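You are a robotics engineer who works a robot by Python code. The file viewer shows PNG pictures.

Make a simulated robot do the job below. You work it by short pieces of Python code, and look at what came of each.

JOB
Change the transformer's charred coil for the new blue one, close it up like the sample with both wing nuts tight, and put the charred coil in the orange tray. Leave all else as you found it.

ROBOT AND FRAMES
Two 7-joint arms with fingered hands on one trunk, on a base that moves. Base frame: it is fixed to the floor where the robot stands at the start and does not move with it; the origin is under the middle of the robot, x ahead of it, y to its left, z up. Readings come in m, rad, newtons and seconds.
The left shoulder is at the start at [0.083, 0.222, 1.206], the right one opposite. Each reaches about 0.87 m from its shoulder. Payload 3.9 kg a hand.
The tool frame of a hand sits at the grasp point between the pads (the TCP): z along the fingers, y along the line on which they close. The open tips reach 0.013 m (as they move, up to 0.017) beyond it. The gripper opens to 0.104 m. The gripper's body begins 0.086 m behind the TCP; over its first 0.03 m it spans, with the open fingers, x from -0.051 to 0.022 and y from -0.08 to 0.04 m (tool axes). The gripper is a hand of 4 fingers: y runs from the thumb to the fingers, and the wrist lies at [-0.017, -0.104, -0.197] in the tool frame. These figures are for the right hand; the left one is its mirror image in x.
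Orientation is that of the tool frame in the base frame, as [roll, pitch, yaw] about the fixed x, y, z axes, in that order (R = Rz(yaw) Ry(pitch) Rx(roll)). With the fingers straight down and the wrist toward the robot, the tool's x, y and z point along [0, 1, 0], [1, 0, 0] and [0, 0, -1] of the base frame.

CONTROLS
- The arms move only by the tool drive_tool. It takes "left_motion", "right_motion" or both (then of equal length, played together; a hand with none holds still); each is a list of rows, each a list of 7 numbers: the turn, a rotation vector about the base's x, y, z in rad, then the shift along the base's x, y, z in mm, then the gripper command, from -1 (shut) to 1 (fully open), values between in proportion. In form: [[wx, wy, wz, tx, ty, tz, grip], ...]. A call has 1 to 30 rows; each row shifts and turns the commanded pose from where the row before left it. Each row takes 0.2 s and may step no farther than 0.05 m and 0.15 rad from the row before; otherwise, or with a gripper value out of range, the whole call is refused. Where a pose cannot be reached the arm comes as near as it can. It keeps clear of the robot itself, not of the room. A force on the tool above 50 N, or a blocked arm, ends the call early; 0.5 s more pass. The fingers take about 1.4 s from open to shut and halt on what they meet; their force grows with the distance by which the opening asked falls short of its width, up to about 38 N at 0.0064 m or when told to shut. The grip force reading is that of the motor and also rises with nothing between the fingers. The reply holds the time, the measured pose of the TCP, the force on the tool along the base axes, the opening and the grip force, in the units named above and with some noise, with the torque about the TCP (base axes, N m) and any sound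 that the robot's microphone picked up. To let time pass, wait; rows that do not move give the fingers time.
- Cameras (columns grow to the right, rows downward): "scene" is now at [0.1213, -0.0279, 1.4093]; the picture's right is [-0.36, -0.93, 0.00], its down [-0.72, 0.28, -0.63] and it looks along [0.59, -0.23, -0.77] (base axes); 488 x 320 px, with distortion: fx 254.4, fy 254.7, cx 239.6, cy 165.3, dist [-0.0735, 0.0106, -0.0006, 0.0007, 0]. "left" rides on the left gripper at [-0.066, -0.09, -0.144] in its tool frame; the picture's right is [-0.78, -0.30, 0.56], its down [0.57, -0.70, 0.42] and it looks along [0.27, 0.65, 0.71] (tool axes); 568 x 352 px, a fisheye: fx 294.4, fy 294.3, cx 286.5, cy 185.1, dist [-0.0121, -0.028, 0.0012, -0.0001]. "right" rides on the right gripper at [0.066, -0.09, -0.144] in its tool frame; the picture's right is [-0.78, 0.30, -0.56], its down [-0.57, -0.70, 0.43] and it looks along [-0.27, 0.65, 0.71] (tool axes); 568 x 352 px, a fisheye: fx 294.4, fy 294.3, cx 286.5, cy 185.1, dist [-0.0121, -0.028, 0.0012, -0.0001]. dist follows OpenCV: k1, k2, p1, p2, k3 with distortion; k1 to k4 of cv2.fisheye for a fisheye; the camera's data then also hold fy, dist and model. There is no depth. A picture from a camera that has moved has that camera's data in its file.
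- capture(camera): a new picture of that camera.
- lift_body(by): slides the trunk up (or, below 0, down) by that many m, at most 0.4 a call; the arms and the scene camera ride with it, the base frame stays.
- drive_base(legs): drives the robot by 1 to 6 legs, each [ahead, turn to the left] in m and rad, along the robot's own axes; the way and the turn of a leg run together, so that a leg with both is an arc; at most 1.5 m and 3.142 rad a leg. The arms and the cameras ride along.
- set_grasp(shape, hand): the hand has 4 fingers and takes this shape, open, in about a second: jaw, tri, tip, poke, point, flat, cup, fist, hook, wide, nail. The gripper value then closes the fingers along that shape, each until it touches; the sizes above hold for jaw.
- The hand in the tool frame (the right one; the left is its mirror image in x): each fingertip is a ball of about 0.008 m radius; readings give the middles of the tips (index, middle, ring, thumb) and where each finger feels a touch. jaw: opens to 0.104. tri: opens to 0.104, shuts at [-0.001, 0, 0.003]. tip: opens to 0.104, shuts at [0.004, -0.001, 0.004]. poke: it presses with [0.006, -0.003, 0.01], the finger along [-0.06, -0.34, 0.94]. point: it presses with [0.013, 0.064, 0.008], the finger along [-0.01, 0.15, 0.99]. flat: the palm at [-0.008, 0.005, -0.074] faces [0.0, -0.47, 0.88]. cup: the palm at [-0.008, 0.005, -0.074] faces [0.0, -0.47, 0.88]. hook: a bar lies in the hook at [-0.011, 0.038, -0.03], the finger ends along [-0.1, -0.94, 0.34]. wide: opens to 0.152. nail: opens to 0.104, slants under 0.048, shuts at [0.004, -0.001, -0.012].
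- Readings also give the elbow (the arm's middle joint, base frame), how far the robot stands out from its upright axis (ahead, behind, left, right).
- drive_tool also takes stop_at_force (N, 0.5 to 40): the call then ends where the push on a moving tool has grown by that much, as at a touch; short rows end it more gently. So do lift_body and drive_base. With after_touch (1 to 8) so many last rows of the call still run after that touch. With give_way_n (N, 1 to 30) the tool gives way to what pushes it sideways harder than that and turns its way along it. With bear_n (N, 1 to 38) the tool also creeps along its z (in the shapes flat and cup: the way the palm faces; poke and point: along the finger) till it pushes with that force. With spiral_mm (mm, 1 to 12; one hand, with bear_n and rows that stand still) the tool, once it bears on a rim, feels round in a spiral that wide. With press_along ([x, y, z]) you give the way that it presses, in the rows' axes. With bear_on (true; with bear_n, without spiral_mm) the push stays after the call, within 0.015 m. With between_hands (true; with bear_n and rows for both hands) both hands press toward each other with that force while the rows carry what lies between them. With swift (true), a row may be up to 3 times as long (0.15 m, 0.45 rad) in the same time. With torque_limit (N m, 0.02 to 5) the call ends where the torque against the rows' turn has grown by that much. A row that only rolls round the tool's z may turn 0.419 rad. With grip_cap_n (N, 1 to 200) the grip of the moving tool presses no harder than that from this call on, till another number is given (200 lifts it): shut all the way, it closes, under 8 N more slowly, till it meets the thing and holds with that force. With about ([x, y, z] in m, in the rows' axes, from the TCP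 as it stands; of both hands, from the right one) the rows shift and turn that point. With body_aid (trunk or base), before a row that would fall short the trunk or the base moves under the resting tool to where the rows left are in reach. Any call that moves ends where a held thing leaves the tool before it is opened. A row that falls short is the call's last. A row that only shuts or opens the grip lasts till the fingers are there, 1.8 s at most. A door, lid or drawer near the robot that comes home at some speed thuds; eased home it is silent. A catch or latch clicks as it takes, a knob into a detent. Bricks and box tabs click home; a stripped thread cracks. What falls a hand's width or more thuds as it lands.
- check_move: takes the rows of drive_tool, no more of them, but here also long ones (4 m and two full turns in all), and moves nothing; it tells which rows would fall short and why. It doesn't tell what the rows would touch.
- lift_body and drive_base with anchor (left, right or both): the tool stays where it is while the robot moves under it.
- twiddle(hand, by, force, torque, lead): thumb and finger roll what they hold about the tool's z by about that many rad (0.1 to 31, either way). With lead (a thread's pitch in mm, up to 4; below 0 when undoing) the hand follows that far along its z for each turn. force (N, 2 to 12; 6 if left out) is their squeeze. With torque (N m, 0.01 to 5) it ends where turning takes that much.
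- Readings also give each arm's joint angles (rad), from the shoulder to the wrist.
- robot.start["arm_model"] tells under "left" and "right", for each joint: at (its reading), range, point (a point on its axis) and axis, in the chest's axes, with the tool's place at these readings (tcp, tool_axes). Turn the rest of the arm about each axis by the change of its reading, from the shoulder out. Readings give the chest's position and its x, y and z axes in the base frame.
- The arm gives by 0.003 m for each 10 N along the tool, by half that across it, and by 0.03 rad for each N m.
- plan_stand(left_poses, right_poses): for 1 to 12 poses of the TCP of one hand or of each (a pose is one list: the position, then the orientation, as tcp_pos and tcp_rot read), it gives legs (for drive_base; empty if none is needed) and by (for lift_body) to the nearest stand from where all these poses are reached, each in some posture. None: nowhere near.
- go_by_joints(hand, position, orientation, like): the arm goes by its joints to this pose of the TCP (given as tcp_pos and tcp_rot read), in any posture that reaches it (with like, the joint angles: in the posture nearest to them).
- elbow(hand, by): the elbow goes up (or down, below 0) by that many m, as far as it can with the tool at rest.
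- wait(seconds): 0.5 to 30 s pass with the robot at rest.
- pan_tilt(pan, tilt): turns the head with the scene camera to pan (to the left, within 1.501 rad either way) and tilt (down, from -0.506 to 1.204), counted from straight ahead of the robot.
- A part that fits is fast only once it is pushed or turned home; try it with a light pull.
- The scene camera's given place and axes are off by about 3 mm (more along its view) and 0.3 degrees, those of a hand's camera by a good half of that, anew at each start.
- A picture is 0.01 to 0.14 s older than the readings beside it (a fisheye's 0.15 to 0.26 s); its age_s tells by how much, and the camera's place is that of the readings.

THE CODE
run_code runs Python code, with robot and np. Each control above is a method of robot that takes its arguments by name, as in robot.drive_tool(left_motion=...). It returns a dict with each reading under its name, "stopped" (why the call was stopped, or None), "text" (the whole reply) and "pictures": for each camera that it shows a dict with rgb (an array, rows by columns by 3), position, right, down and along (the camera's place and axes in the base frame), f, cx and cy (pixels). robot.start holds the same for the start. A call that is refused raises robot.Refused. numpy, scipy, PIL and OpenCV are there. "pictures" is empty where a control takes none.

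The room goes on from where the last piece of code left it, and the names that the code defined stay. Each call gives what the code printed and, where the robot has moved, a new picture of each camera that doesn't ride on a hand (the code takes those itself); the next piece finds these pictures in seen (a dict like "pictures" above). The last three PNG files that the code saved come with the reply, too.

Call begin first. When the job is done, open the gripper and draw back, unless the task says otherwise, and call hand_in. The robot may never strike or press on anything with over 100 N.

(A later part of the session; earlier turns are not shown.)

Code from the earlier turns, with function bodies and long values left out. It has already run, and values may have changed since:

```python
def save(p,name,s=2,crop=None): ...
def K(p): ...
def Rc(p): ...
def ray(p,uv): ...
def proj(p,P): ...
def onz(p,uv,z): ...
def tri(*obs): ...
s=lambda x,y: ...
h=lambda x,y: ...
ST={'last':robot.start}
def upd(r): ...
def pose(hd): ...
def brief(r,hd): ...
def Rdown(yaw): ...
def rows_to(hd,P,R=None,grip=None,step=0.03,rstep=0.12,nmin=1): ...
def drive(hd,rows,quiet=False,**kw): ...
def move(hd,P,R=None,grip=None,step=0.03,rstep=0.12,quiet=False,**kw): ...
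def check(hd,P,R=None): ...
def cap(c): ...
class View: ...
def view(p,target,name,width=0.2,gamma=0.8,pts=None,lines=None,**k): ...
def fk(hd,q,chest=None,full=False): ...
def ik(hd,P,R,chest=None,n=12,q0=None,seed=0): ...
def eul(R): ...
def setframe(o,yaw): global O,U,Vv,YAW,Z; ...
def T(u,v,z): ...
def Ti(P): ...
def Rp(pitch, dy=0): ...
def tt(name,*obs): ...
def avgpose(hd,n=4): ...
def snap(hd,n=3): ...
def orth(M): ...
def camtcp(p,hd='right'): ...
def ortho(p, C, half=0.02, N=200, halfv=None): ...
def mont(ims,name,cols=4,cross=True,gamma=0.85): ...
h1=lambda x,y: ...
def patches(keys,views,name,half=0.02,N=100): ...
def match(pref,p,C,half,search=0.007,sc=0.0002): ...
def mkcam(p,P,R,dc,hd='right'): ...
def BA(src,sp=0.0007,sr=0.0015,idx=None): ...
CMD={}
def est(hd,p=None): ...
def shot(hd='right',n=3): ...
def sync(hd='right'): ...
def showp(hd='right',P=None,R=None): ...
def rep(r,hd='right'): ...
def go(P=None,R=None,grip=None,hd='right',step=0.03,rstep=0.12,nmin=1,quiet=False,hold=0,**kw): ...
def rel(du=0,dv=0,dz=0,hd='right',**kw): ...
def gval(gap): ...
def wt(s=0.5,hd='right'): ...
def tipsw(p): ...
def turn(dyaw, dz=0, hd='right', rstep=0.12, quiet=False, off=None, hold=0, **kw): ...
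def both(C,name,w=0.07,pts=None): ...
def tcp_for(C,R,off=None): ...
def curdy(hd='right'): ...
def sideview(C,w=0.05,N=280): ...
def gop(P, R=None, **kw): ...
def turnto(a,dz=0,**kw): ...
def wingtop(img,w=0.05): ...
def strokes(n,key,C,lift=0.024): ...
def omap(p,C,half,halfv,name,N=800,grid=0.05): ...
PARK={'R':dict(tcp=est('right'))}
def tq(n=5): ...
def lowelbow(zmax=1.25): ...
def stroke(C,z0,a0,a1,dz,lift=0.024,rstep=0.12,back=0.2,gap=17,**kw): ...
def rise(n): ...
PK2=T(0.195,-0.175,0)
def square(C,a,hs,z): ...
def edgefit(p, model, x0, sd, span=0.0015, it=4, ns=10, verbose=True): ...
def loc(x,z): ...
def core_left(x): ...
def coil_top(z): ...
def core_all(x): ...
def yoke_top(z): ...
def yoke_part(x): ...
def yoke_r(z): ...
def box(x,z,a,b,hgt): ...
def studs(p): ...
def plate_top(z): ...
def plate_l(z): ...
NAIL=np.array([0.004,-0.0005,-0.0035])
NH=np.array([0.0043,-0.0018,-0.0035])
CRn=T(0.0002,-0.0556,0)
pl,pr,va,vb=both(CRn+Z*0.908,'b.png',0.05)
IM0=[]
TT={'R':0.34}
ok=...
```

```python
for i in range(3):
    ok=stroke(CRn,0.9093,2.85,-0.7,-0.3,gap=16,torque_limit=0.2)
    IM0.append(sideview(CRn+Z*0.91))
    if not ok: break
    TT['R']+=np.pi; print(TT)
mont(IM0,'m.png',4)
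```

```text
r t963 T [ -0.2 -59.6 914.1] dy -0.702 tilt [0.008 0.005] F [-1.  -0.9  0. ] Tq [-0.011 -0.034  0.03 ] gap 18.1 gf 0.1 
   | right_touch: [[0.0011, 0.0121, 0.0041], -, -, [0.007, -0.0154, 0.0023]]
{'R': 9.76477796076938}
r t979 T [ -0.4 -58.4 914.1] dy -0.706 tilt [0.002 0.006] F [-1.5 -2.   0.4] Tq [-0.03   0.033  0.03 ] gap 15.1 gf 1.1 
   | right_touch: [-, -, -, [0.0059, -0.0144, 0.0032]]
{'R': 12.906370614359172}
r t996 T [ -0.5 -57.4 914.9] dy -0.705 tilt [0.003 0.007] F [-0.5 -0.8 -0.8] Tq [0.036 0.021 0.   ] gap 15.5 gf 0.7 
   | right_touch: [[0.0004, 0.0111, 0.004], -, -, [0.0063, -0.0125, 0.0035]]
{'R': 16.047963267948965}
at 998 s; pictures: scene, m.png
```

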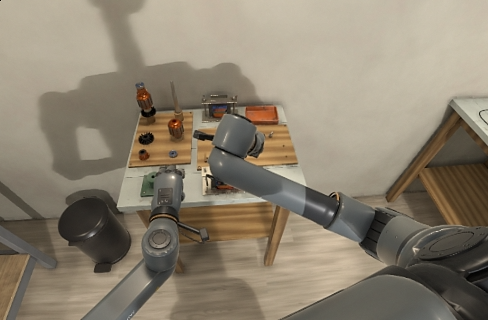

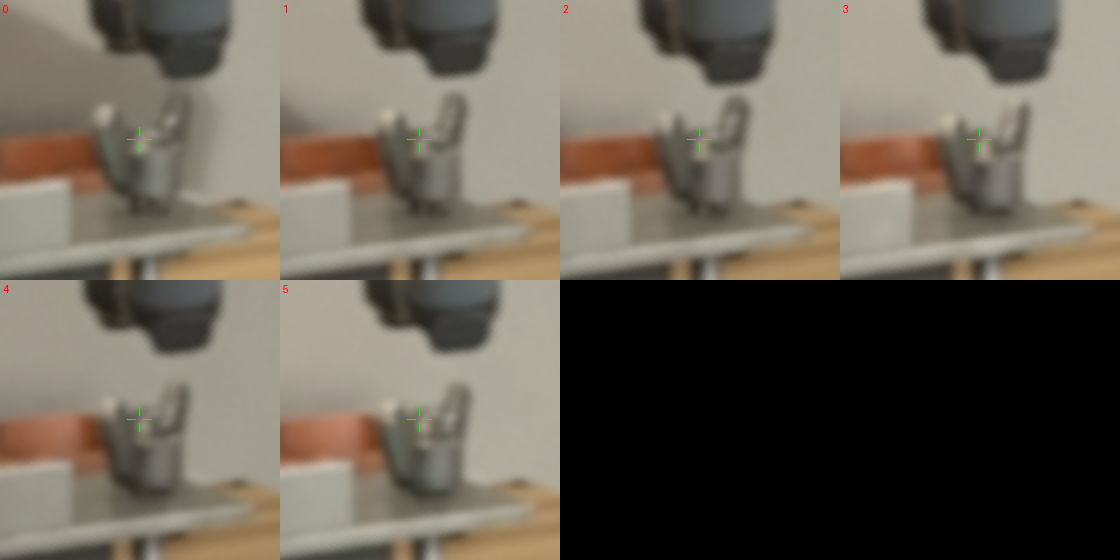

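```python
ok=stroke(CRn,0.9093,2.85,-0.7,-0.3,gap=16,torque_limit=0.2); TT['R']+=np.pi
IM0.append(sideview(CRn+Z*0.91)); mont(IM0[-3:],'m0.png',4)
go(T(0.0,-0.06,0.96),Rp(0,0.2),quiet=True); lowelbow(1.22)
r=upd(robot.set_grasp(shape='nail',hand='right')); go(grip=gval(20),hold=1,quiet=True)
go(T(0.15,-0.17,0.93),Rp(0,0.2),quiet=True)
go(tcp_for(PK2+Z*0.89-0.02*Vv,Rp(0,0.1),NAIL),Rp(0,0.1),quiet=True); pa=shot()
go(tcp_for(PK2+Z*0.872,Rp(0,0.45),NAIL),Rp(0,0.45)); pb=shot()
mont([ortho(p,PK2+Z*z,0.02,400) for p in (pa,pb) for z in (0.835,0.843)],'m.png',2)
print(showp('right',*PARK['L']['tcp']))
```

```text
r t1012 T [  0.5 -59.2 914.4] dy -0.707 tilt [0.001 0.   ] F [-1.9 -1.4  0. ] Tq [-0.007 -0.012  0.02 ] gap 15.4 gf 0.8 
   | right_touch: [-, -, -, [0.0062, -0.0139, 0.0018]]
r t1024 T [ 198.7 -176.5  871. ] dy 0.442 tilt [0.001 0.001] F [-0.5  1.4  0. ] Tq [-0.011 -0.034  0.01 ] gap 19.7 gf 0.0 
T [ 197.9 -179.6  823. ] dy 0.178 tilt [0.001 0.004]
at 1024 s; pictures: scene, m0.png, m.png
```

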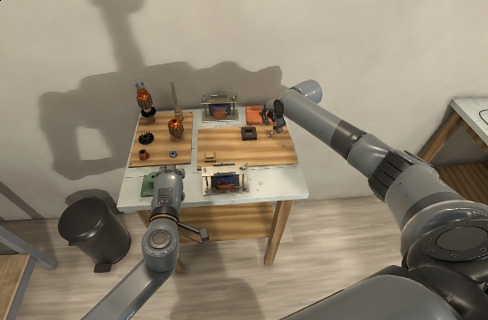

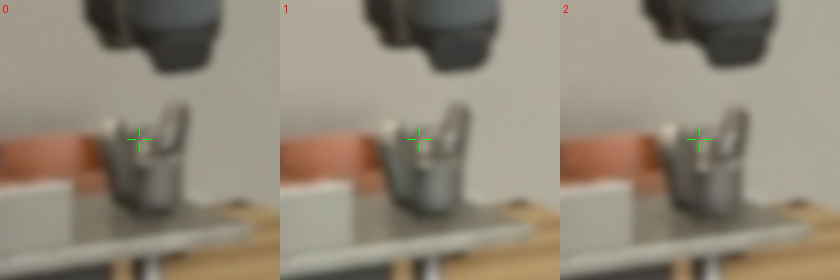

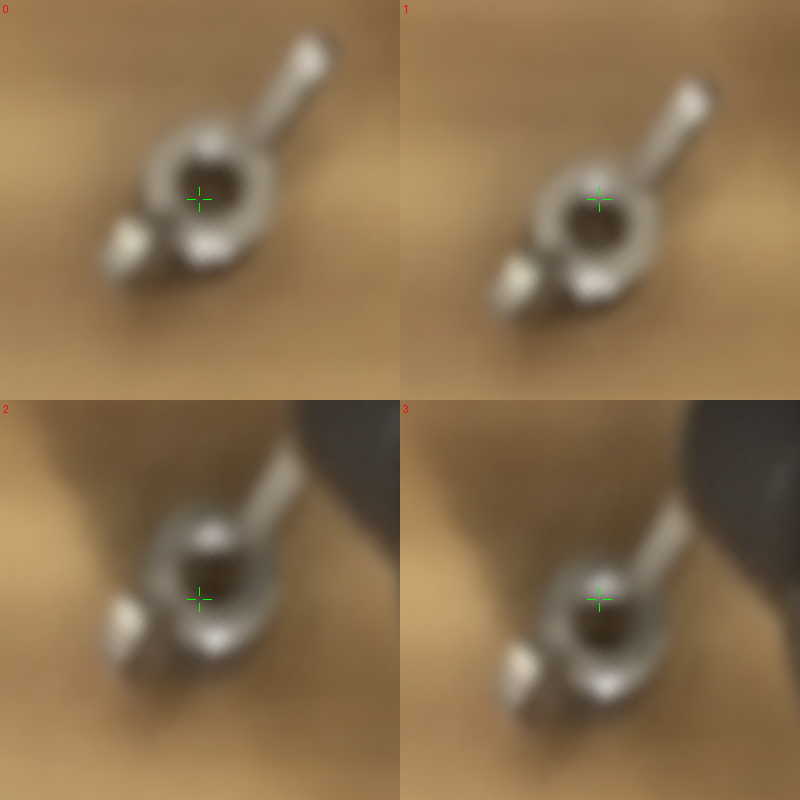

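```python
CN=PK2+(1.7*U-1.2*Vv)/1000
sync()
go(tcp_for(CN+Z*0.832,Rp(0,0.47),NAIL),Rp(0,0.47),step=0.004,stop_at_force=2.5,quiet=True)
r=rel(dz=-10,step=0.001,stop_at_force=2.5)
r=go(grip=-1,grip_cap_n=4,hold=4); print(r['right_fingertips']); wt(1)
r=rel(dz=12,step=0.002); wt(0.5)
p=shot(); view(p,CN+Z*0.845,'v.png',0.06)
```

```text
r t1028 T [ 198.8 -180.7  824.5] dy 0.473 tilt [-0.002  0.003] F [0.8 0.1 0.9] Tq [ 0.018 -0.026 -0.02 ] gap 19.7 gf 0.2 STOP: stopped in row 6 (right hand): the force on the tool changed by as much as was asked; the commanded pose now lies on the row's line, as far along as the tool got
   | right_touch: [-, -, -, [0.0061, -0.0128, -0.0037]]
   | stopped in row 6 (right hand): the force on the tool changed by as much as was asked; the commanded pose now lies on the row's line, as far along as the tool got
r t1030 T [ 198.7 -180.4  824.1] dy 0.474 tilt [-0.002  0.004] F [-0.9 -0.2 -0.1] Tq [0.01  0.003 0.   ] gap 9.5 gf 3.5 
   | right_mean force: [0.04, -0.08, 0.49]
   | right_touch: [[0.0068, 0.0047, -0.0119], -, -, [0.0023, -0.0077, -0.0139]]
[[0.0083, 0.0092, -0.0119], [-0.0109, -0.003, -0.0532], [-0.0299, -0.0066, -0.06], [0.0018, -0.0149, -0.014]]
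r t1031 T [ 198.8 -180.8  824.4] dy 0.473 tilt [-0.002  0.003] F [-1.3 -0.6  0.7] Tq [ 0.028 -0.023  0.03 ] gap 8.7 gf 3.8 
   | right_mean force: [0.3, 0.09, 0.33]
   | right_touch: [[0.0066, 0.0035, -0.0116], -, -, [0.003, -0.0071, -0.012]]
r t1032 T [ 198.6 -180.6  835.6] dy 0.473 tilt [-0.002  0.004] F [-0.5 -0.3  0.5] Tq [-0.007 -0.012  0.   ] gap 8.7 gf 4.2 
   | right_touch: [[0.0068, 0.0042, -0.0123], -, -, [0.0009, -0.0087, -0.0132]]
r t1033 T [ 198.6 -180.6  835.5] dy 0.473 tilt [-0.002  0.004] F [-0.5 -0.2 -0.6] Tq [ 0.012 -0.007 -0.05 ] gap 8.7 gf 4.5 
   | right_mean force: [-0.28, -0.13, -0.22]
   | right_touch: [[0.0064, 0.0047, -0.0117], -, -, [0.0016, -0.0071, -0.013]]
at 1033 s; pictures: scene, v.png
```

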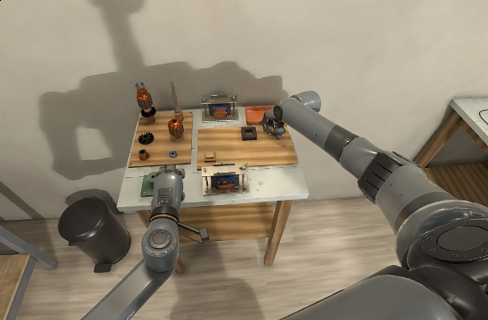

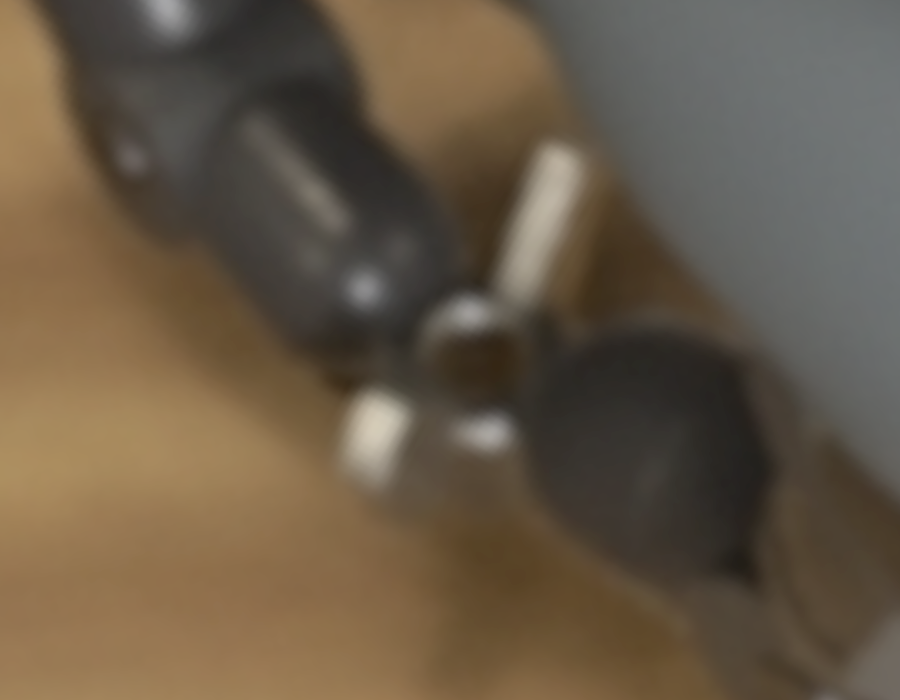

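```python
go(T(-0.05,0.19,0.905),hd='left',step=0.02,quiet=True)
CLn=T(0.0002,0.0564,0)
rel(dz=115,step=0.012,quiet=True)
go(tcp_for(CLn+Z*0.955,Rp(0,0.2),NH),Rp(0,0.2),step=0.015,quiet=True); sync()
go(tcp_for(CLn+Z*0.9185,Rp(0,0.2),NH),Rp(0,0.2),step=0.004,stop_at_force=2)
pl,pr,va,vb=both(CLn+Z*0.916,'b.png',0.05,pts=[CLn+Z*0.913,CLn+Z*0.9265])
P,R=pr['est']; zh=(P+R@np.array([0.004,0,-0.0115]))[2]
mont([ortho(pr,CLn+Z*z,0.02,400) for z in (zh,zh+0.0085,0.8975)],'m.png',3,gamma=0.6); print(zh)
```

```text
r t1044 T [  2.5  51.4 915.7] dy 0.197 tilt [-0.003 -0.003] F [-0.8 -0.2  0.5] Tq [ 0.007  0.012 -0.01 ] gap 8.3 gf 4.0 
   | right_touch: [[0.0063, 0.004, -0.0116], -, -, [0.0023, -0.0082, -0.0131]]
0.9269536590853582
at 1045 s; pictures: scene, b.png, m.png
```

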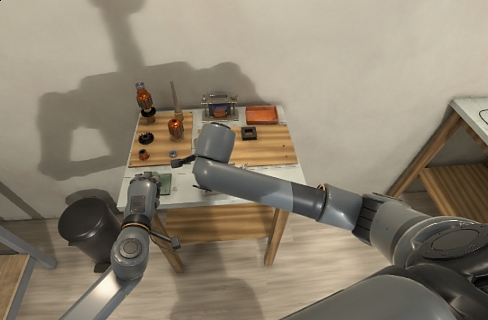

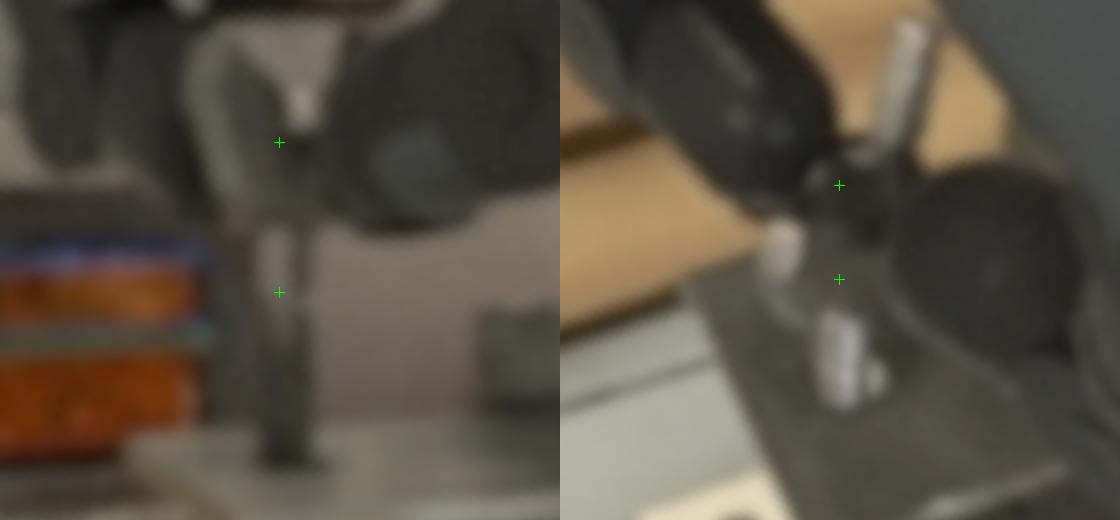

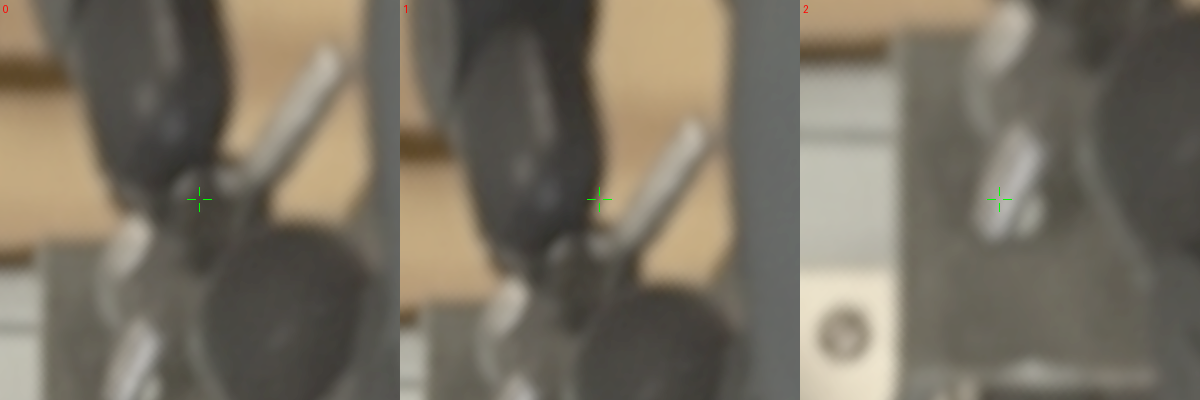

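```python
rel(du=0.9,dv=0.2,dz=-3,quiet=True)
r=rel(dz=-19,step=0.001,stop_at_force=2); wt(1)
pl,pr,va,vb=both(CLn+Z*0.908,'b.png',0.05)
```

```text
r t1048 T [  3.6  52.1 907.7] dy 0.197 tilt [-0.003 -0.002] F [-0.2  0.   0.6] Tq [ 0.012 -0.007 -0.04 ] gap 8.9 gf 3.8 STOP: stopped in row 8 (right hand): the force on the tool changed by as much as was asked; the commanded pose now lies on the row's line, as far along as the tool got
   | right_touch: [[0.0062, 0.0036, -0.0106], -, -, [0.0007, -0.0075, -0.014]]
   | stopped in row 8 (right hand): the force on the tool changed by as much as was asked; the commanded pose now lies on the row's line, as far along as the tool got
r t1049 T [  3.8  51.9 907.5] dy 0.196 tilt [-0.003 -0.002] F [-0.2 -0.8  0.8] Tq [ 0.023 -0.045 -0.01 ] gap 8.9 gf 3.8 
   | right_mean force: [-0.26, -0.15, 1.2]
   | right_touch: [[0.0056, 0.0028, -0.0119], -, -, [0.0008, -0.0081, -0.0138]]
at 1050 s; pictures: scene, b.png
```

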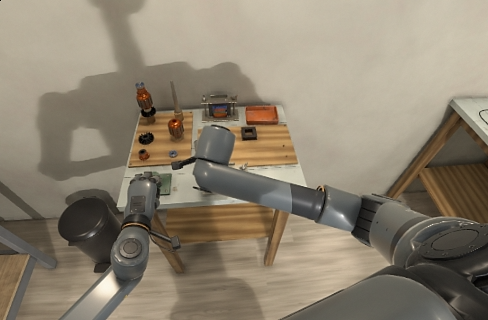

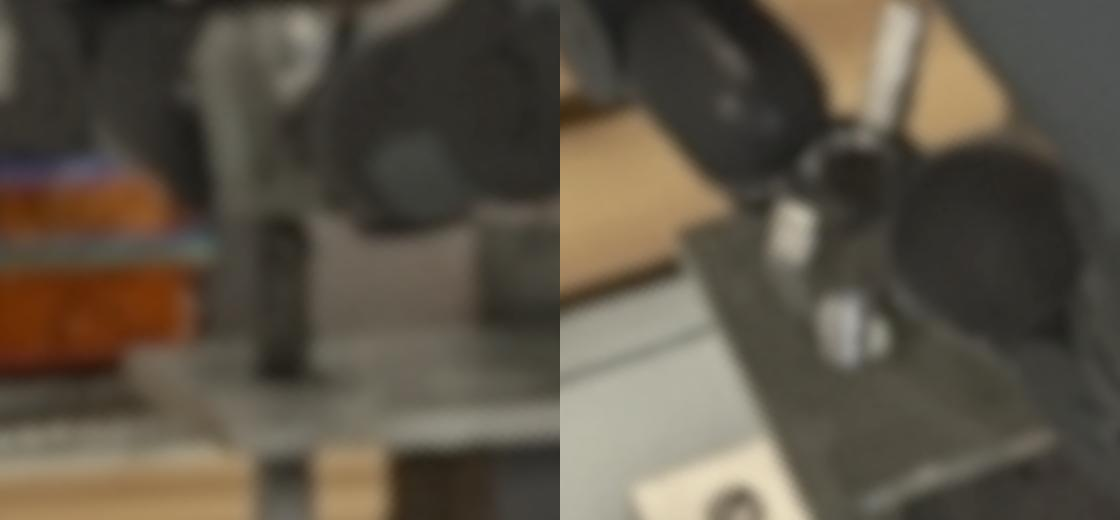

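```python
rel(dz=1.5)
pr=shot(n=6); pl=shot('left',n=6)
P,R=pr['est']; zh=(P+R@np.array([0.004,0,-0.0115]))[2]
mont([ortho(pr,CLn+Z*z,0.02,500) for z in (zh,zh+0.0085,0.8975,zh-0.008)],'m.png',2,gamma=0.5); print(zh)
view(pl,CLn+Z*0.915,'v.png',0.05,gamma=0.5)
```

```text
r t1050 T [  3.9  51.7 908.3] dy 0.197 tilt [-0.003 -0.003] F [ 0.5 -0.3  0.6] Tq [0.007 0.012 0.01 ] gap 9.1 gf 4.1 
   | right_touch: [[0.0069, 0.004, -0.0114], -, -, [0.0008, -0.0082, -0.0132]]
0.9200433180757256
at 1051 s; pictures: scene, m.png, v.png
```

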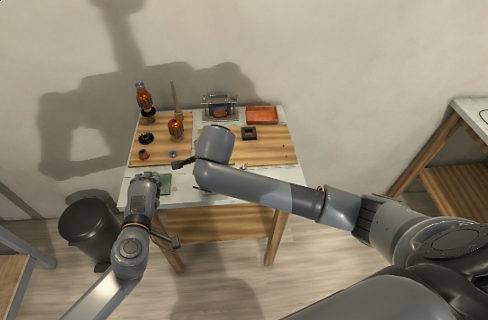

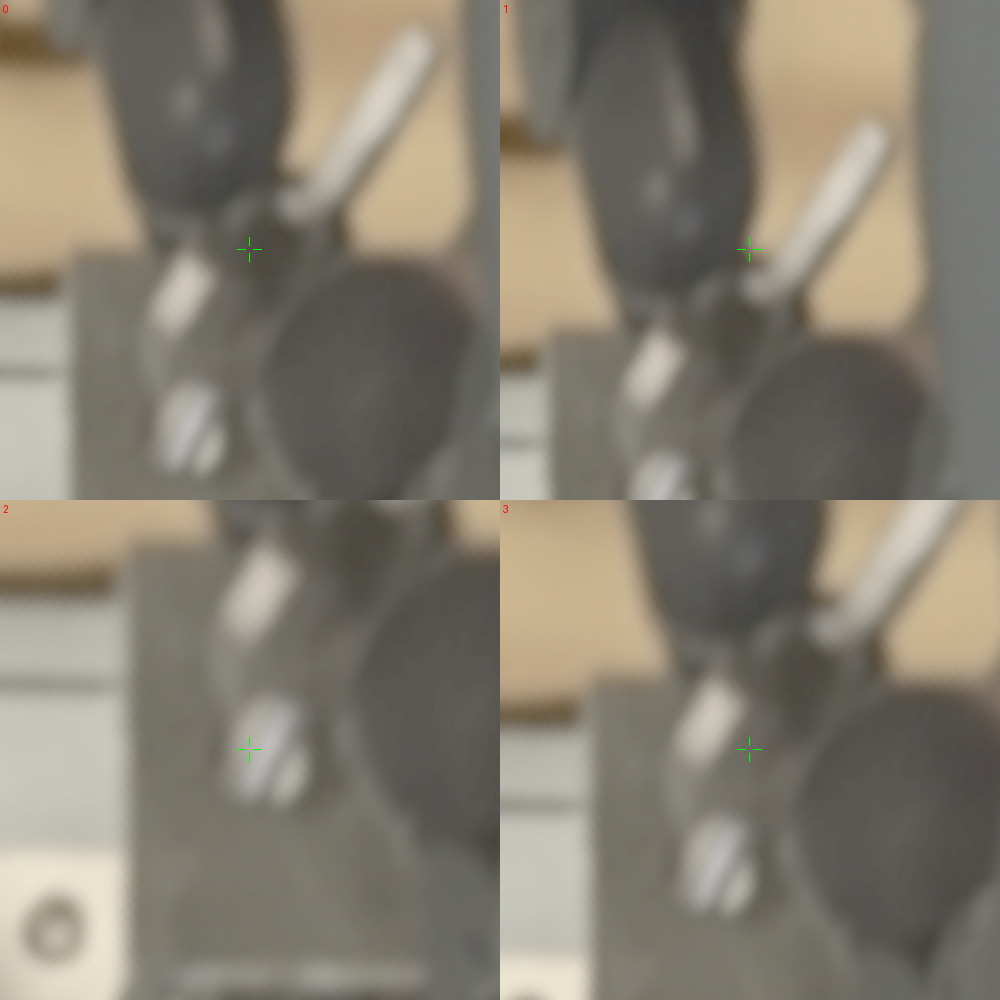

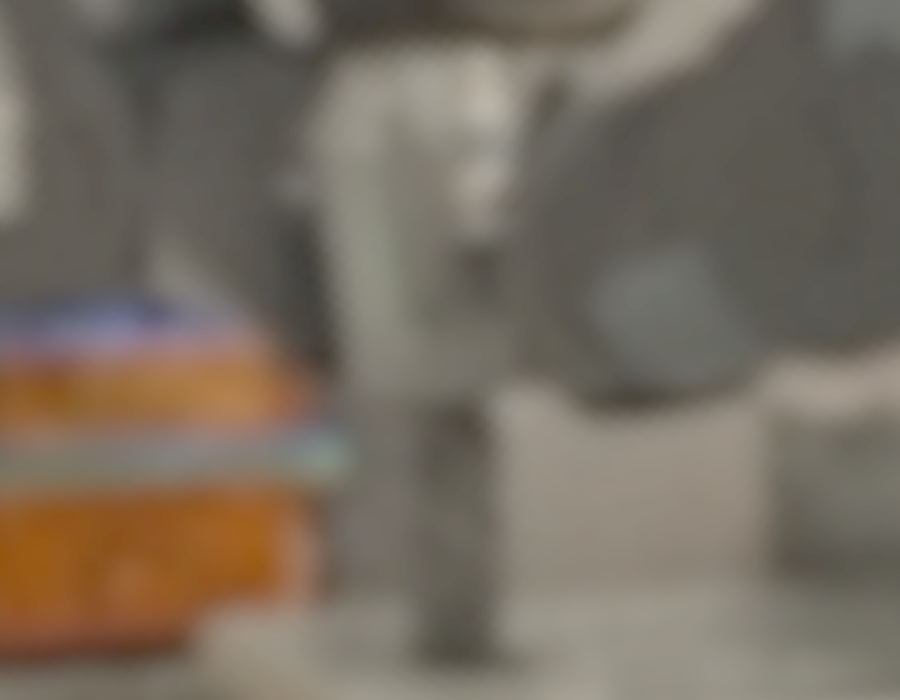

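```python
rel(dz=1.0,quiet=True)
rel(du=-0.8,dv=0.6,quiet=True)
r=rel(dz=-14,step=0.0007,stop_at_force=1.8); wt(1)
pl,pr,va,vb=both(CLn+Z*0.908,'b.png',0.05)
```

```text
r t1054 T [  3.   52.6 907.9] dy 0.196 tilt [-0.002 -0.002] F [-0.6 -0.3  0.4] Tq [-0.015  0.016  0.01 ] gap 9.2 gf 4.5 STOP: stopped in row 7 (right hand): the force on the tool changed by as much as was asked; the commanded pose now lies on the row's line, as far along as the tool got
   | right_touch: [[0.0051, 0.0038, -0.011], -, -, [0.0012, -0.0077, -0.0124]]
   | stopped in row 7 (right hand): the force on the tool changed by as much as was asked; the commanded pose now lies on the row's line, as far along as the tool got
r t1055 T [  3.1  52.6 907.9] dy 0.196 tilt [-0.002 -0.002] F [-0.5  0.3  1.1] Tq [-0.003  0.01   0.01 ] gap 9.2 gf 4.0 
   | right_mean force: [-0.08, -0.11, 0.74]
   | right_touch: [[0.0064, 0.0035, -0.0122], -, -, [0.0011, -0.0076, -0.0137]]
at 1056 s; pictures: scene, b.png
```

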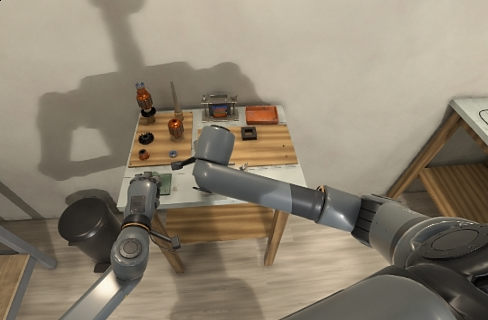

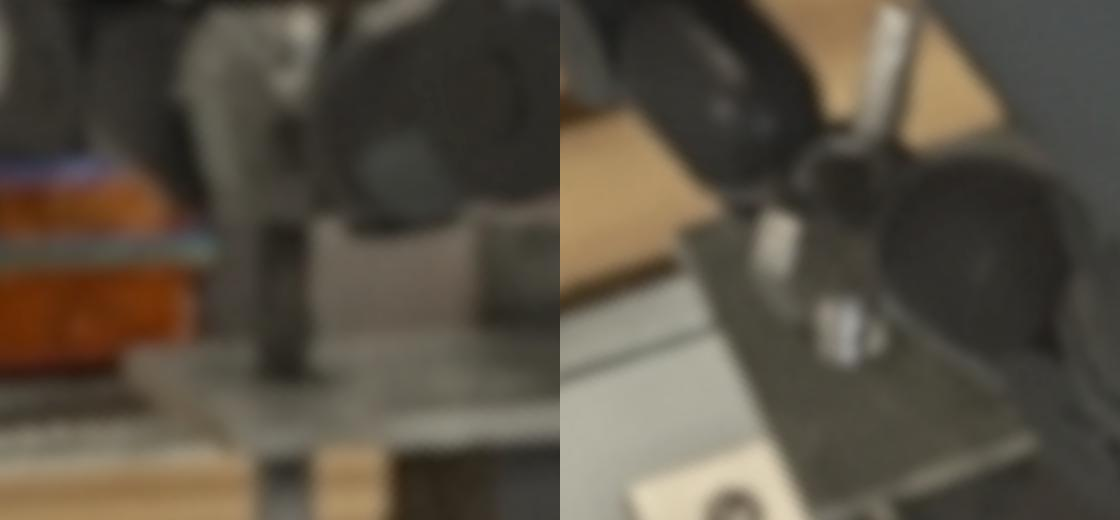

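```python
P0=CMD['right']
rel(dz=6,step=0.002,quiet=True); rel(dz=34,step=0.008,quiet=True)
ims=[];NV=[]
for a in (0.2,0.7,1.2,1.8):
    turnto(a,rstep=0.1,quiet=True,off=NH)
    pl=shot('left',n=5); P,R=est('right'); C=P+R@np.array([0.004,-0.002,-0.010]); vv=View(pl,C,0.05,W=500,H=500); ims.append(vv.img); NV.append((vv.c,P,R))
mont(ims,'m.png',2,gamma=0.6)
```

```text
at 1065 s; pictures: scene, m.png
```

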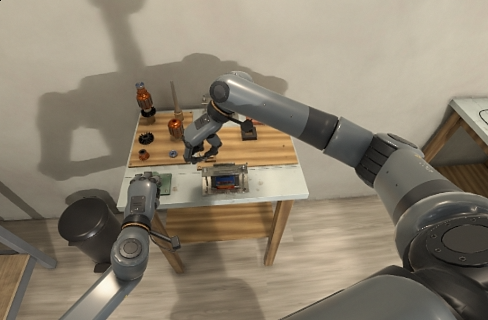

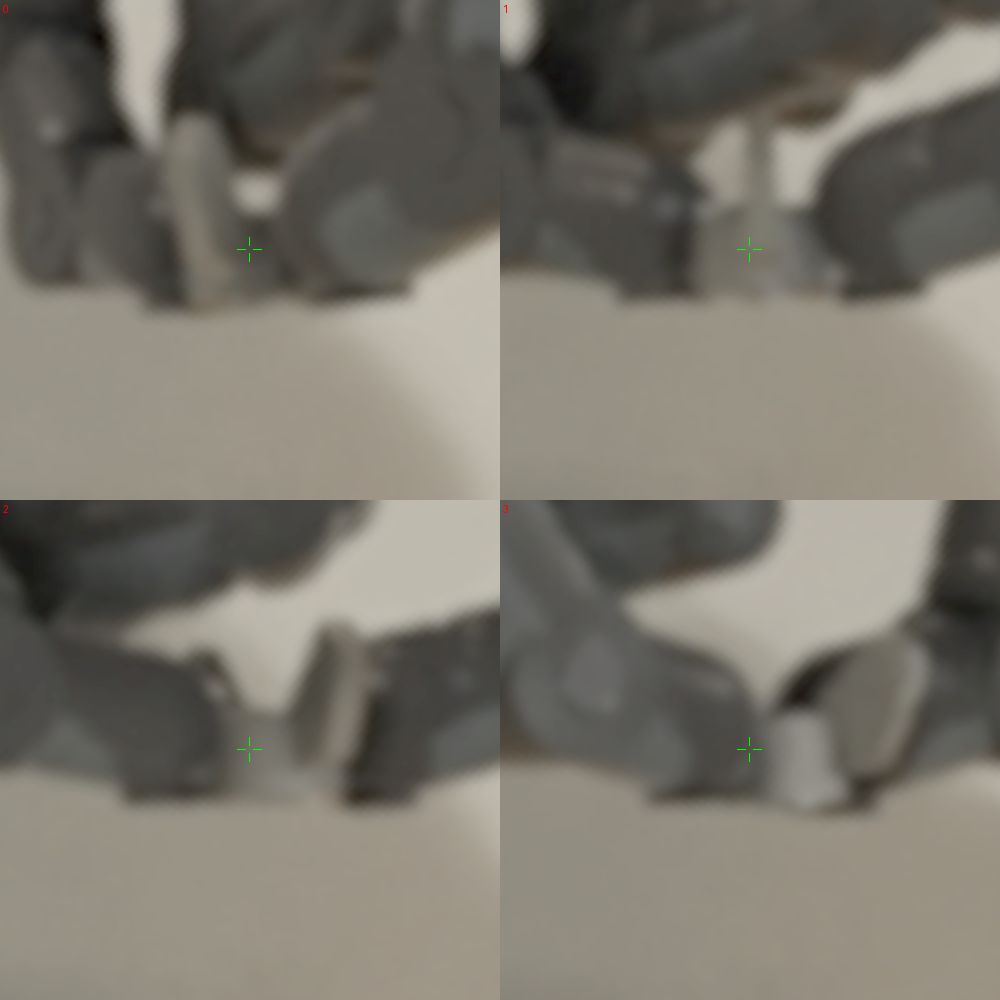

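```python
NH=np.array([0.0045,-0.002,-0.0035])
turnto(0.7,rstep=0.1,quiet=True,off=NH); sync()
go(T(-0.025,0.2,0.895),hd='left',step=0.02,quiet=True)
go(tcp_for(CLn+Z*0.925,Rp(0,0.7),NH),Rp(0,0.7),step=0.006,quiet=True)
go(tcp_for(CLn+Z*0.9145,Rp(0,0.7),NH),Rp(0,0.7),step=0.002,stop_at_force=1.8)
def nutlook(C):
    pr=shot(n=5); pl=shot('left',n=6)
    P,R=pr['est']; zh=(P+R@np.array([0.004,0,-0.0115]))[2]
    mont([ortho(pr,C+Z*z,0.02,500) for z in (zh,0.8975)],'m.png',2,gamma=0.5)
    view(pl,C+Z*0.913,'v.png',0.045,gamma=0.5); print('left cam',Ti(pl['position']))
    return pr,pl
pr,pl=nutlook(CLn)
```

```text
r t1071 T [  5.2  54.3 910.7] dy 0.700 tilt [ 0.002 -0.007] F [-0.2  0.4  0.2] Tq [-0.008  0.029 -0.01 ] gap 9.0 gf 3.7 
   | right_touch: [[0.007, 0.003, -0.0134], -, -, [0.0019, -0.0082, -0.0133]]
left cam [-0.1907  0.1336  0.9322]
at 1072 s; pictures: scene, m.png, v.png
```

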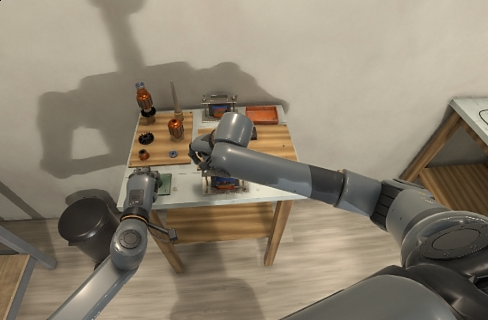

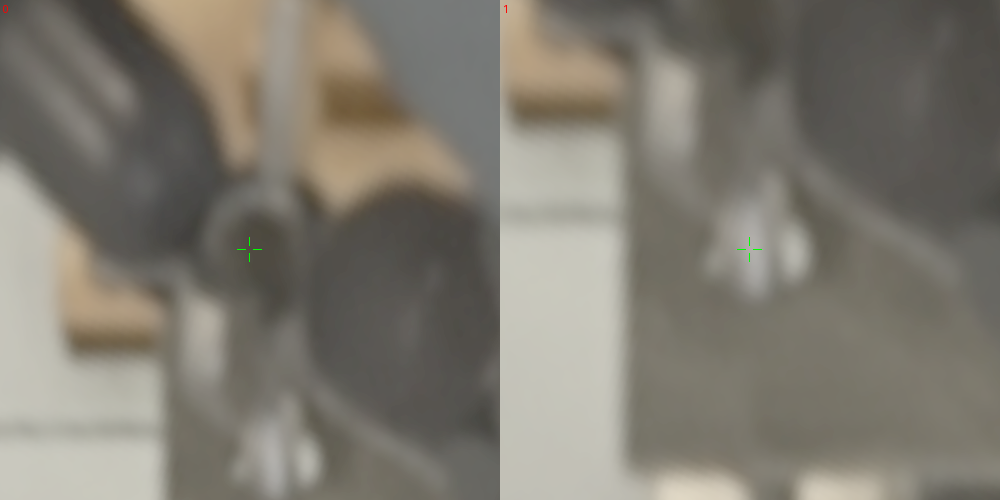

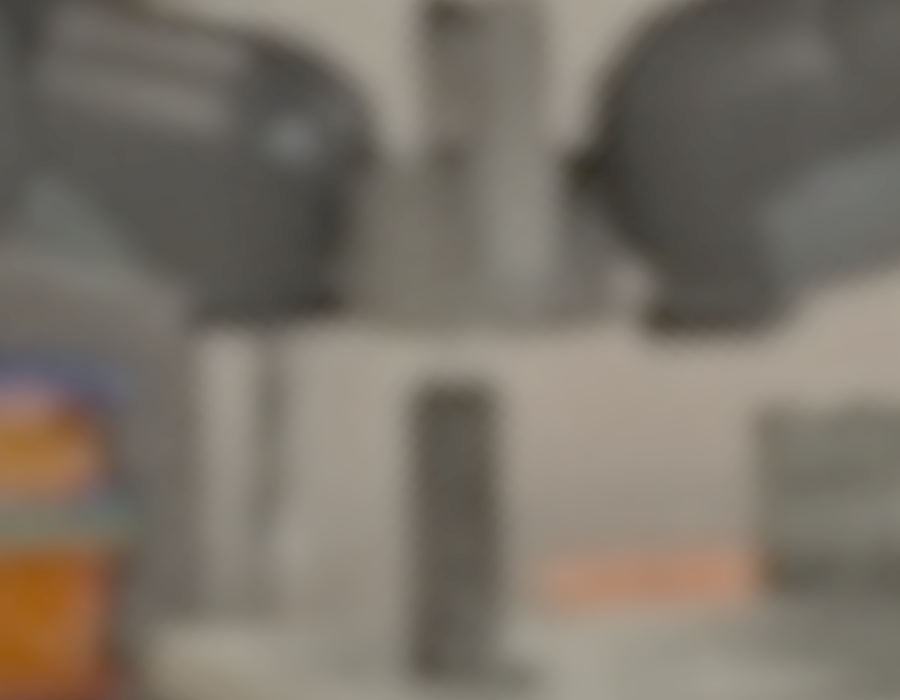

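```python
rel(du=1.6,dv=0.75,dz=-0.7)
def nutlook(C):
    pr=shot(n=5); pl=shot('left',n=6)
    P,R=pr['est']; zh=(P+R@np.array([0.004,0,-0.0133]))[2]
    mont([ortho(pr,C+Z*z,0.02,500) for z in (zh,0.8975)],'m.png',2,gamma=0.5)
    view(pl,C+Z*0.913,'v.png',0.045,gamma=0.5)
    return pr,pl
pr,pl=nutlook(CLn)
```

```text
r t1073 T [  6.7  54.7 908.7] dy 0.699 tilt [ 0.001 -0.005] F [-0.2 -0.3  0.1] Tq [ 0.012 -0.007  0.01 ] gap 9.0 gf 3.8 
   | right_touch: [[0.0069, 0.0038, -0.0126], -, -, [0.0014, -0.0081, -0.0129]]
at 1074 s; pictures: scene, m.png, v.png
```

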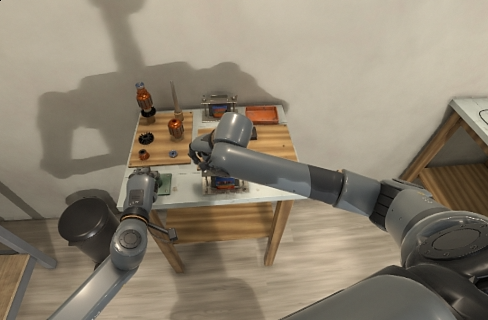

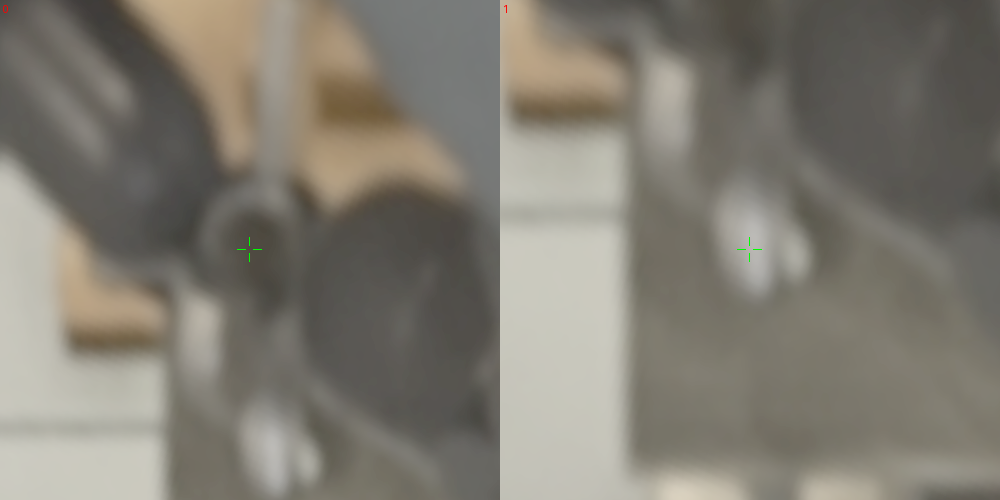

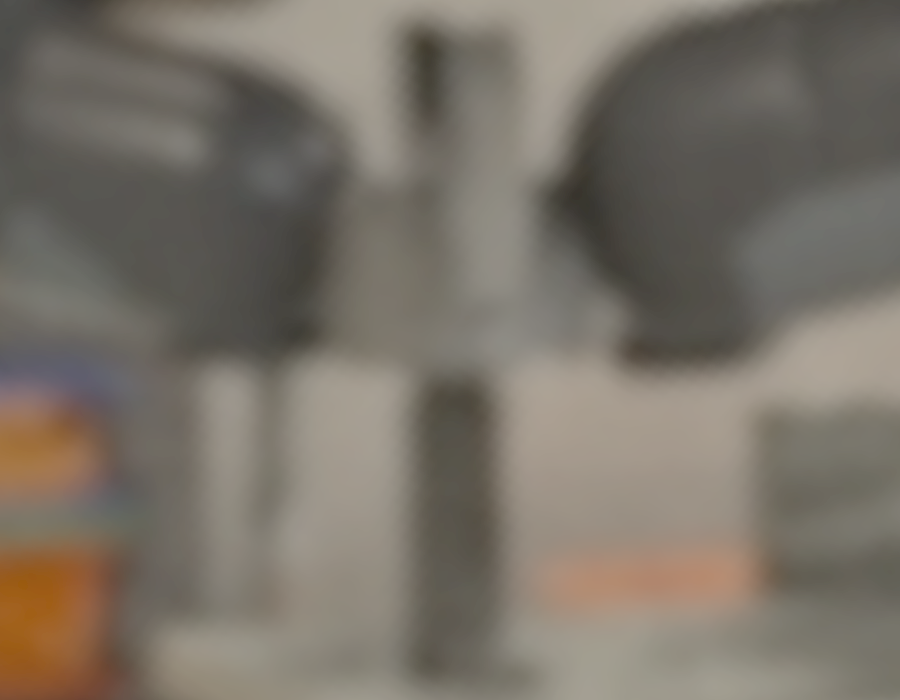

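```python
r=rel(dz=-6.5,step=0.0007,stop_at_force=1.8); wt(1)
pr,pl=nutlook(CLn)
```

```text
r t1076 T [  6.9  54.6 903.5] dy 0.700 tilt [ 0.001 -0.006] F [ 1.5  0.3 -0.2] Tq [-0.026 -0.018  0.04 ] gap 9.1 gf 3.8 
   | right_touch: [[0.0074, 0.0048, -0.0134], -, -, [0.0022, -0.0077, -0.0128]]
r t1077 T [  6.9  54.6 903.5] dy 0.700 tilt [ 0.001 -0.006] F [ 0.2  0.1 -0.2] Tq [0.036 0.021 0.02 ] gap 9.1 gf 3.2 
   | right_mean force: [-0.14, 0.23, -0.05]
   | right_touch: [[0.0074, 0.0041, -0.0133], -, -, [0.0019, -0.0081, -0.013]]
at 1078 s; pictures: scene, m.png, v.png
```

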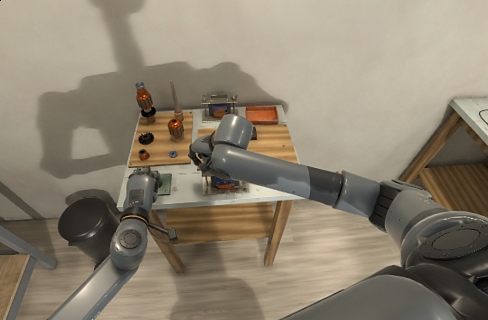

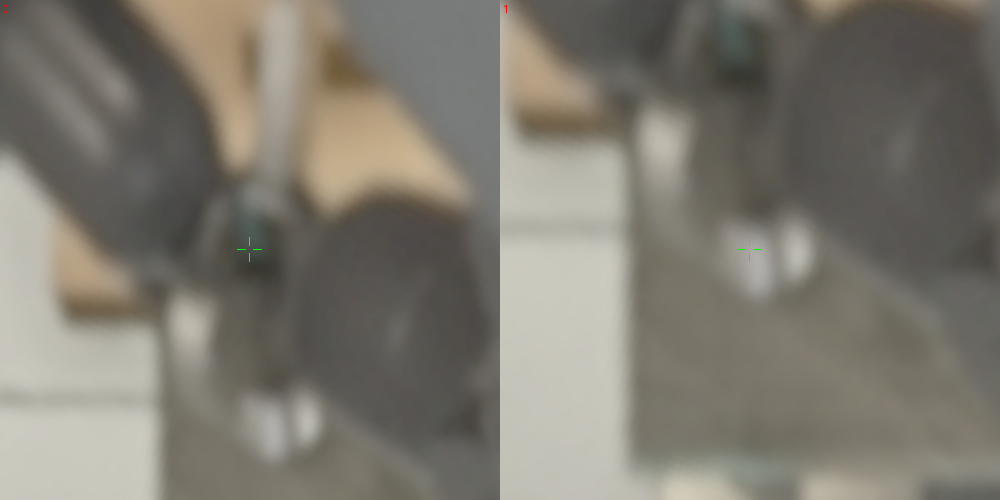

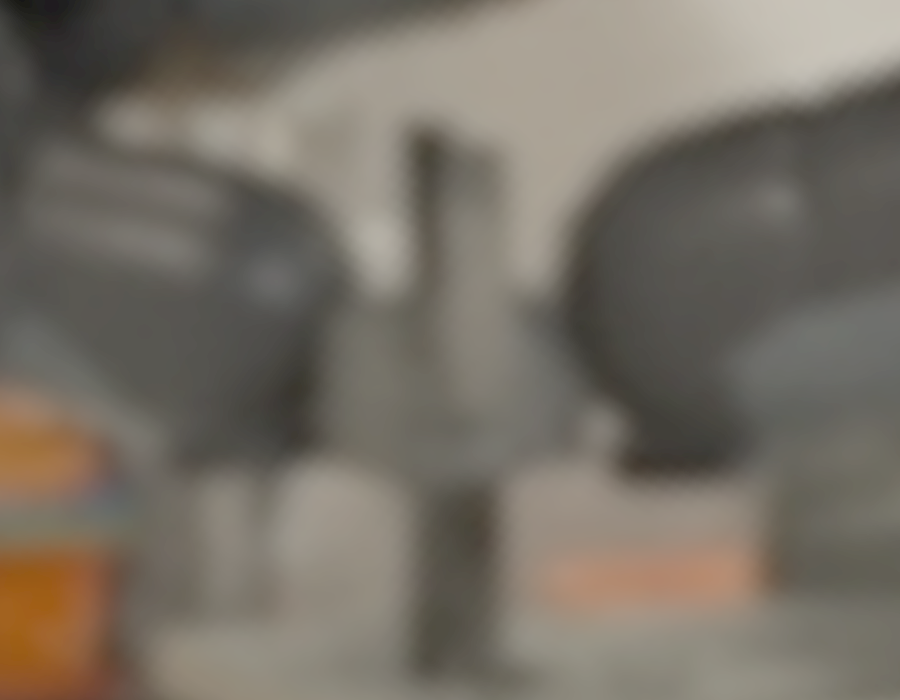

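```python
turnto(0.25,rstep=0.06,off=np.array([0.0052,-0.0034,-0.0035]))
r=rel(dz=-8,step=0.001,stop_at_force=2); wt(0.5)
go(grip=gval(19),hold=2)
gop(CMD['right'][0]+Z*0.045,step=0.006,quiet=True)
go(T(-0.05,0.19,0.905),hd='left',step=0.02,quiet=True); PLfix=shot('left')
r=upd(robot.set_grasp(shape='tip',hand='right')); go(grip=gval(17),grip_cap_n=200,hold=1,quiet=True)
gop(tcp_for(CLn+Z*0.945-0.01*Vv,Rp(0,0.0)),Rp(0,0.0),quiet=True)
pl,pr,va,vb=both(CLn+Z*0.908,'b.png',0.05)
mont([ortho(pr,CLn+Z*z,0.02,400) for z in (0.909,0.9175)],'m.png',3,gamma=0.6)
```

```text
r t1080 T [  5.2  51.5 903.7] dy 0.249 tilt [-0.005  0.   ] F [ 0.4  0.7 -0.3] Tq [-0.008  0.029  0.   ] gap 7.6 gf 2.7 
   | right_touch: [[0.0066, 0.0036, -0.0121], -, -, [0.0018, -0.007, -0.0127]]
r t1082 T [  5.3  52.1 897.6] dy 0.251 tilt [-0.005 -0.001] F [-0.   0.7 -0.6] Tq [ 0.008 -0.029 -0.02 ] gap 8.1 gf 2.8 STOP: stopped in row 7 (right hand): the force on the tool changed by as much as was asked; the commanded pose now lies on the row's line, as far along as the tool got
   | right_touch: [[0.0052, 0.004, -0.0111], -, -, [0.0017, -0.0081, -0.0128]]
   | stopped in row 7 (right hand): the force on the tool changed by as much as was asked; the commanded pose now lies on the row's line, as far along as the tool got
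r t1082 T [  5.3  52.  897.6] dy 0.251 tilt [-0.005 -0.001] F [-0.3  1.   0.7] Tq [ 0.022 -0.004  0.01 ] gap 8.1 gf 3.4 
   | right_mean force: [0.19, 1.1, -0.03]
   | right_touch: [[0.0065, 0.0032, -0.0108], -, -, [0.0028, -0.0071, -0.0131]]
r t1084 T [  5.2  51.9 897.9] dy 0.251 tilt [-0.005  0.001] F [ 0.4 -0.1 -0.5] Tq [0.01  0.003 0.01 ] gap 19.7 gf 0.0 
   | right_mean force: [0.23, 0.29, 0.18]
at 1092 s; pictures: scene, b.png, m.png
```

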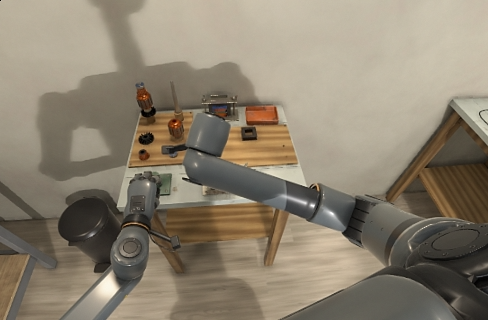

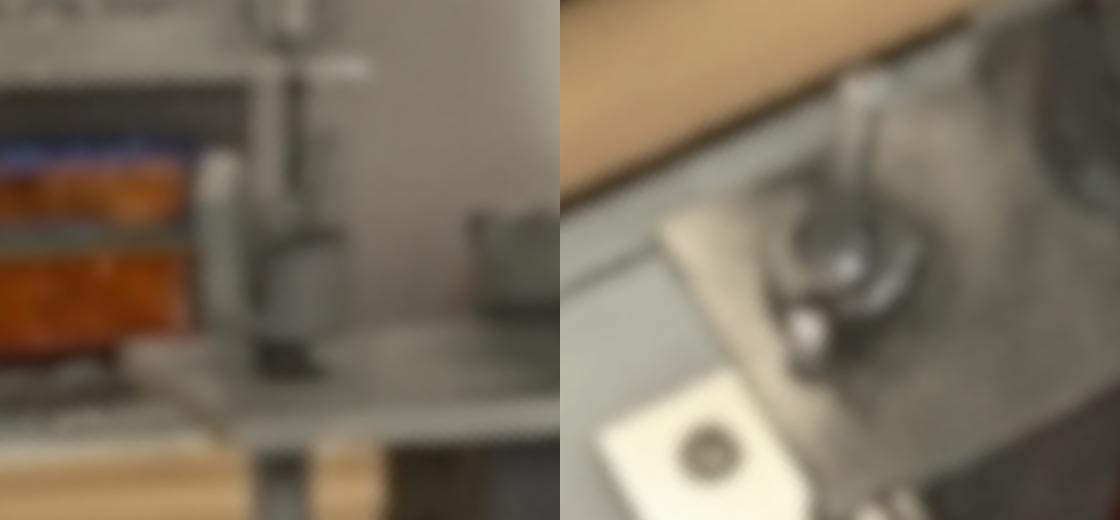

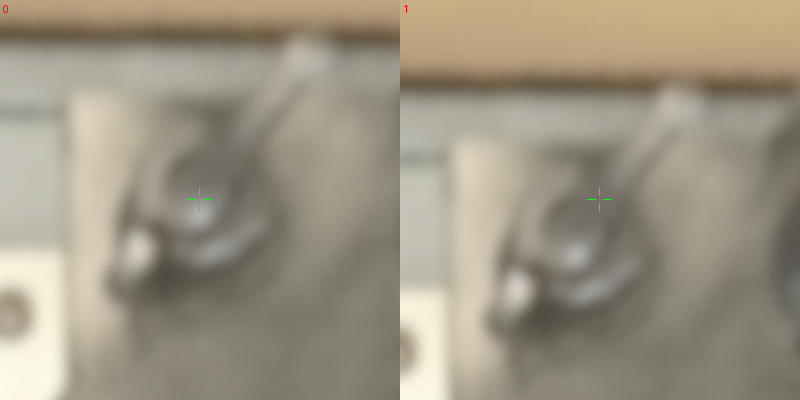

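```python
IM1=[]
ok=stroke(CLn,0.9098,0.05,-0.7,0); IM1.append(sideview(CLn+Z*0.91)); TT['L']=0.25
for i in range(4):
    if not ok: break
    ok=stroke(CLn,0.9095,2.85,-0.7,-0.3,gap=16,torque_limit=0.2)
    IM1.append(sideview(CLn+Z*0.91))
    if ok: TT['L']+=np.pi
    print(TT,ST['last']['right_joint angles'])
mont(IM1,'m.png',4)
```

```text
r t1097 T [ -2.7  53.7 913.5] dy -0.698 tilt [-0.004 -0.002] F [ 1.2  1.4 -1.1] Tq [0.029 0.008 0.02 ] gap 16.1 gf 0.1 
   | right_touch: [[0.0013, 0.0133, 0.0045], -, -, -]
r t1113 T [ -2.2  52.9 913.3] dy -0.703 tilt [-0.     0.001] F [0.6 2.3 1.1] Tq [-0.019 -0.006  0.07 ] gap 11.6 gf 0.9 
   | right_touch: [[0.0024, 0.0099, 0.0042], -, -, [0.0044, -0.007, 0.0031]]
{'R': 19.18955592153876, 'L': 3.391592653589793} [0.506, 0.271, -0.737, 1.669, -0.113, -1.848, 1.529]
r t1129 T [ -1.1  53.7 913.8] dy -0.705 tilt [ 0.    -0.004] F [0.6 0.9 0.1] Tq [ 0.034 -0.011  0.04 ] gap 14.9 gf 0.1 
   | right_touch: [[0.0025, 0.013, 0.0041], -, -, -]
{'R': 19.18955592153876, 'L': 6.533185307179586} [0.501, 0.255, -0.721, 1.662, -0.134, -1.845, 1.508]
r t1145 T [ -1.6  54.  913.8] dy -0.708 tilt [ 0.001 -0.   ] F [3.1 0.3 1.2] Tq [0.01  0.003 0.04 ] gap 12.3 gf 0.4 
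   | right_touch: [[0.0034, 0.0101, 0.004], -, -, [0.0082, -0.0134, 0.004]]
{'R': 19.18955592153876, 'L': 9.67477796076938} [0.487, 0.229, -0.702, 1.653, -0.166, -1.84, 1.485]
r t1162 T [ -1.7  54.1 914.9] dy -0.707 tilt [-0.002  0.003] F [1.2 2.  1.3] Tq [-0.012  0.007  0.05 ] gap 11.9 gf 2.0 
   | right_touch: [[0.0032, 0.0102, 0.0043], -, -, [0.0026, -0.0071, 0.0051]]
{'R': 19.18955592153876, 'L': 12.816370614359172} [0.473, 0.199, -0.674, 1.642, -0.202, -1.836, 1.457]
at 1164 s; pictures: scene, m.png
```

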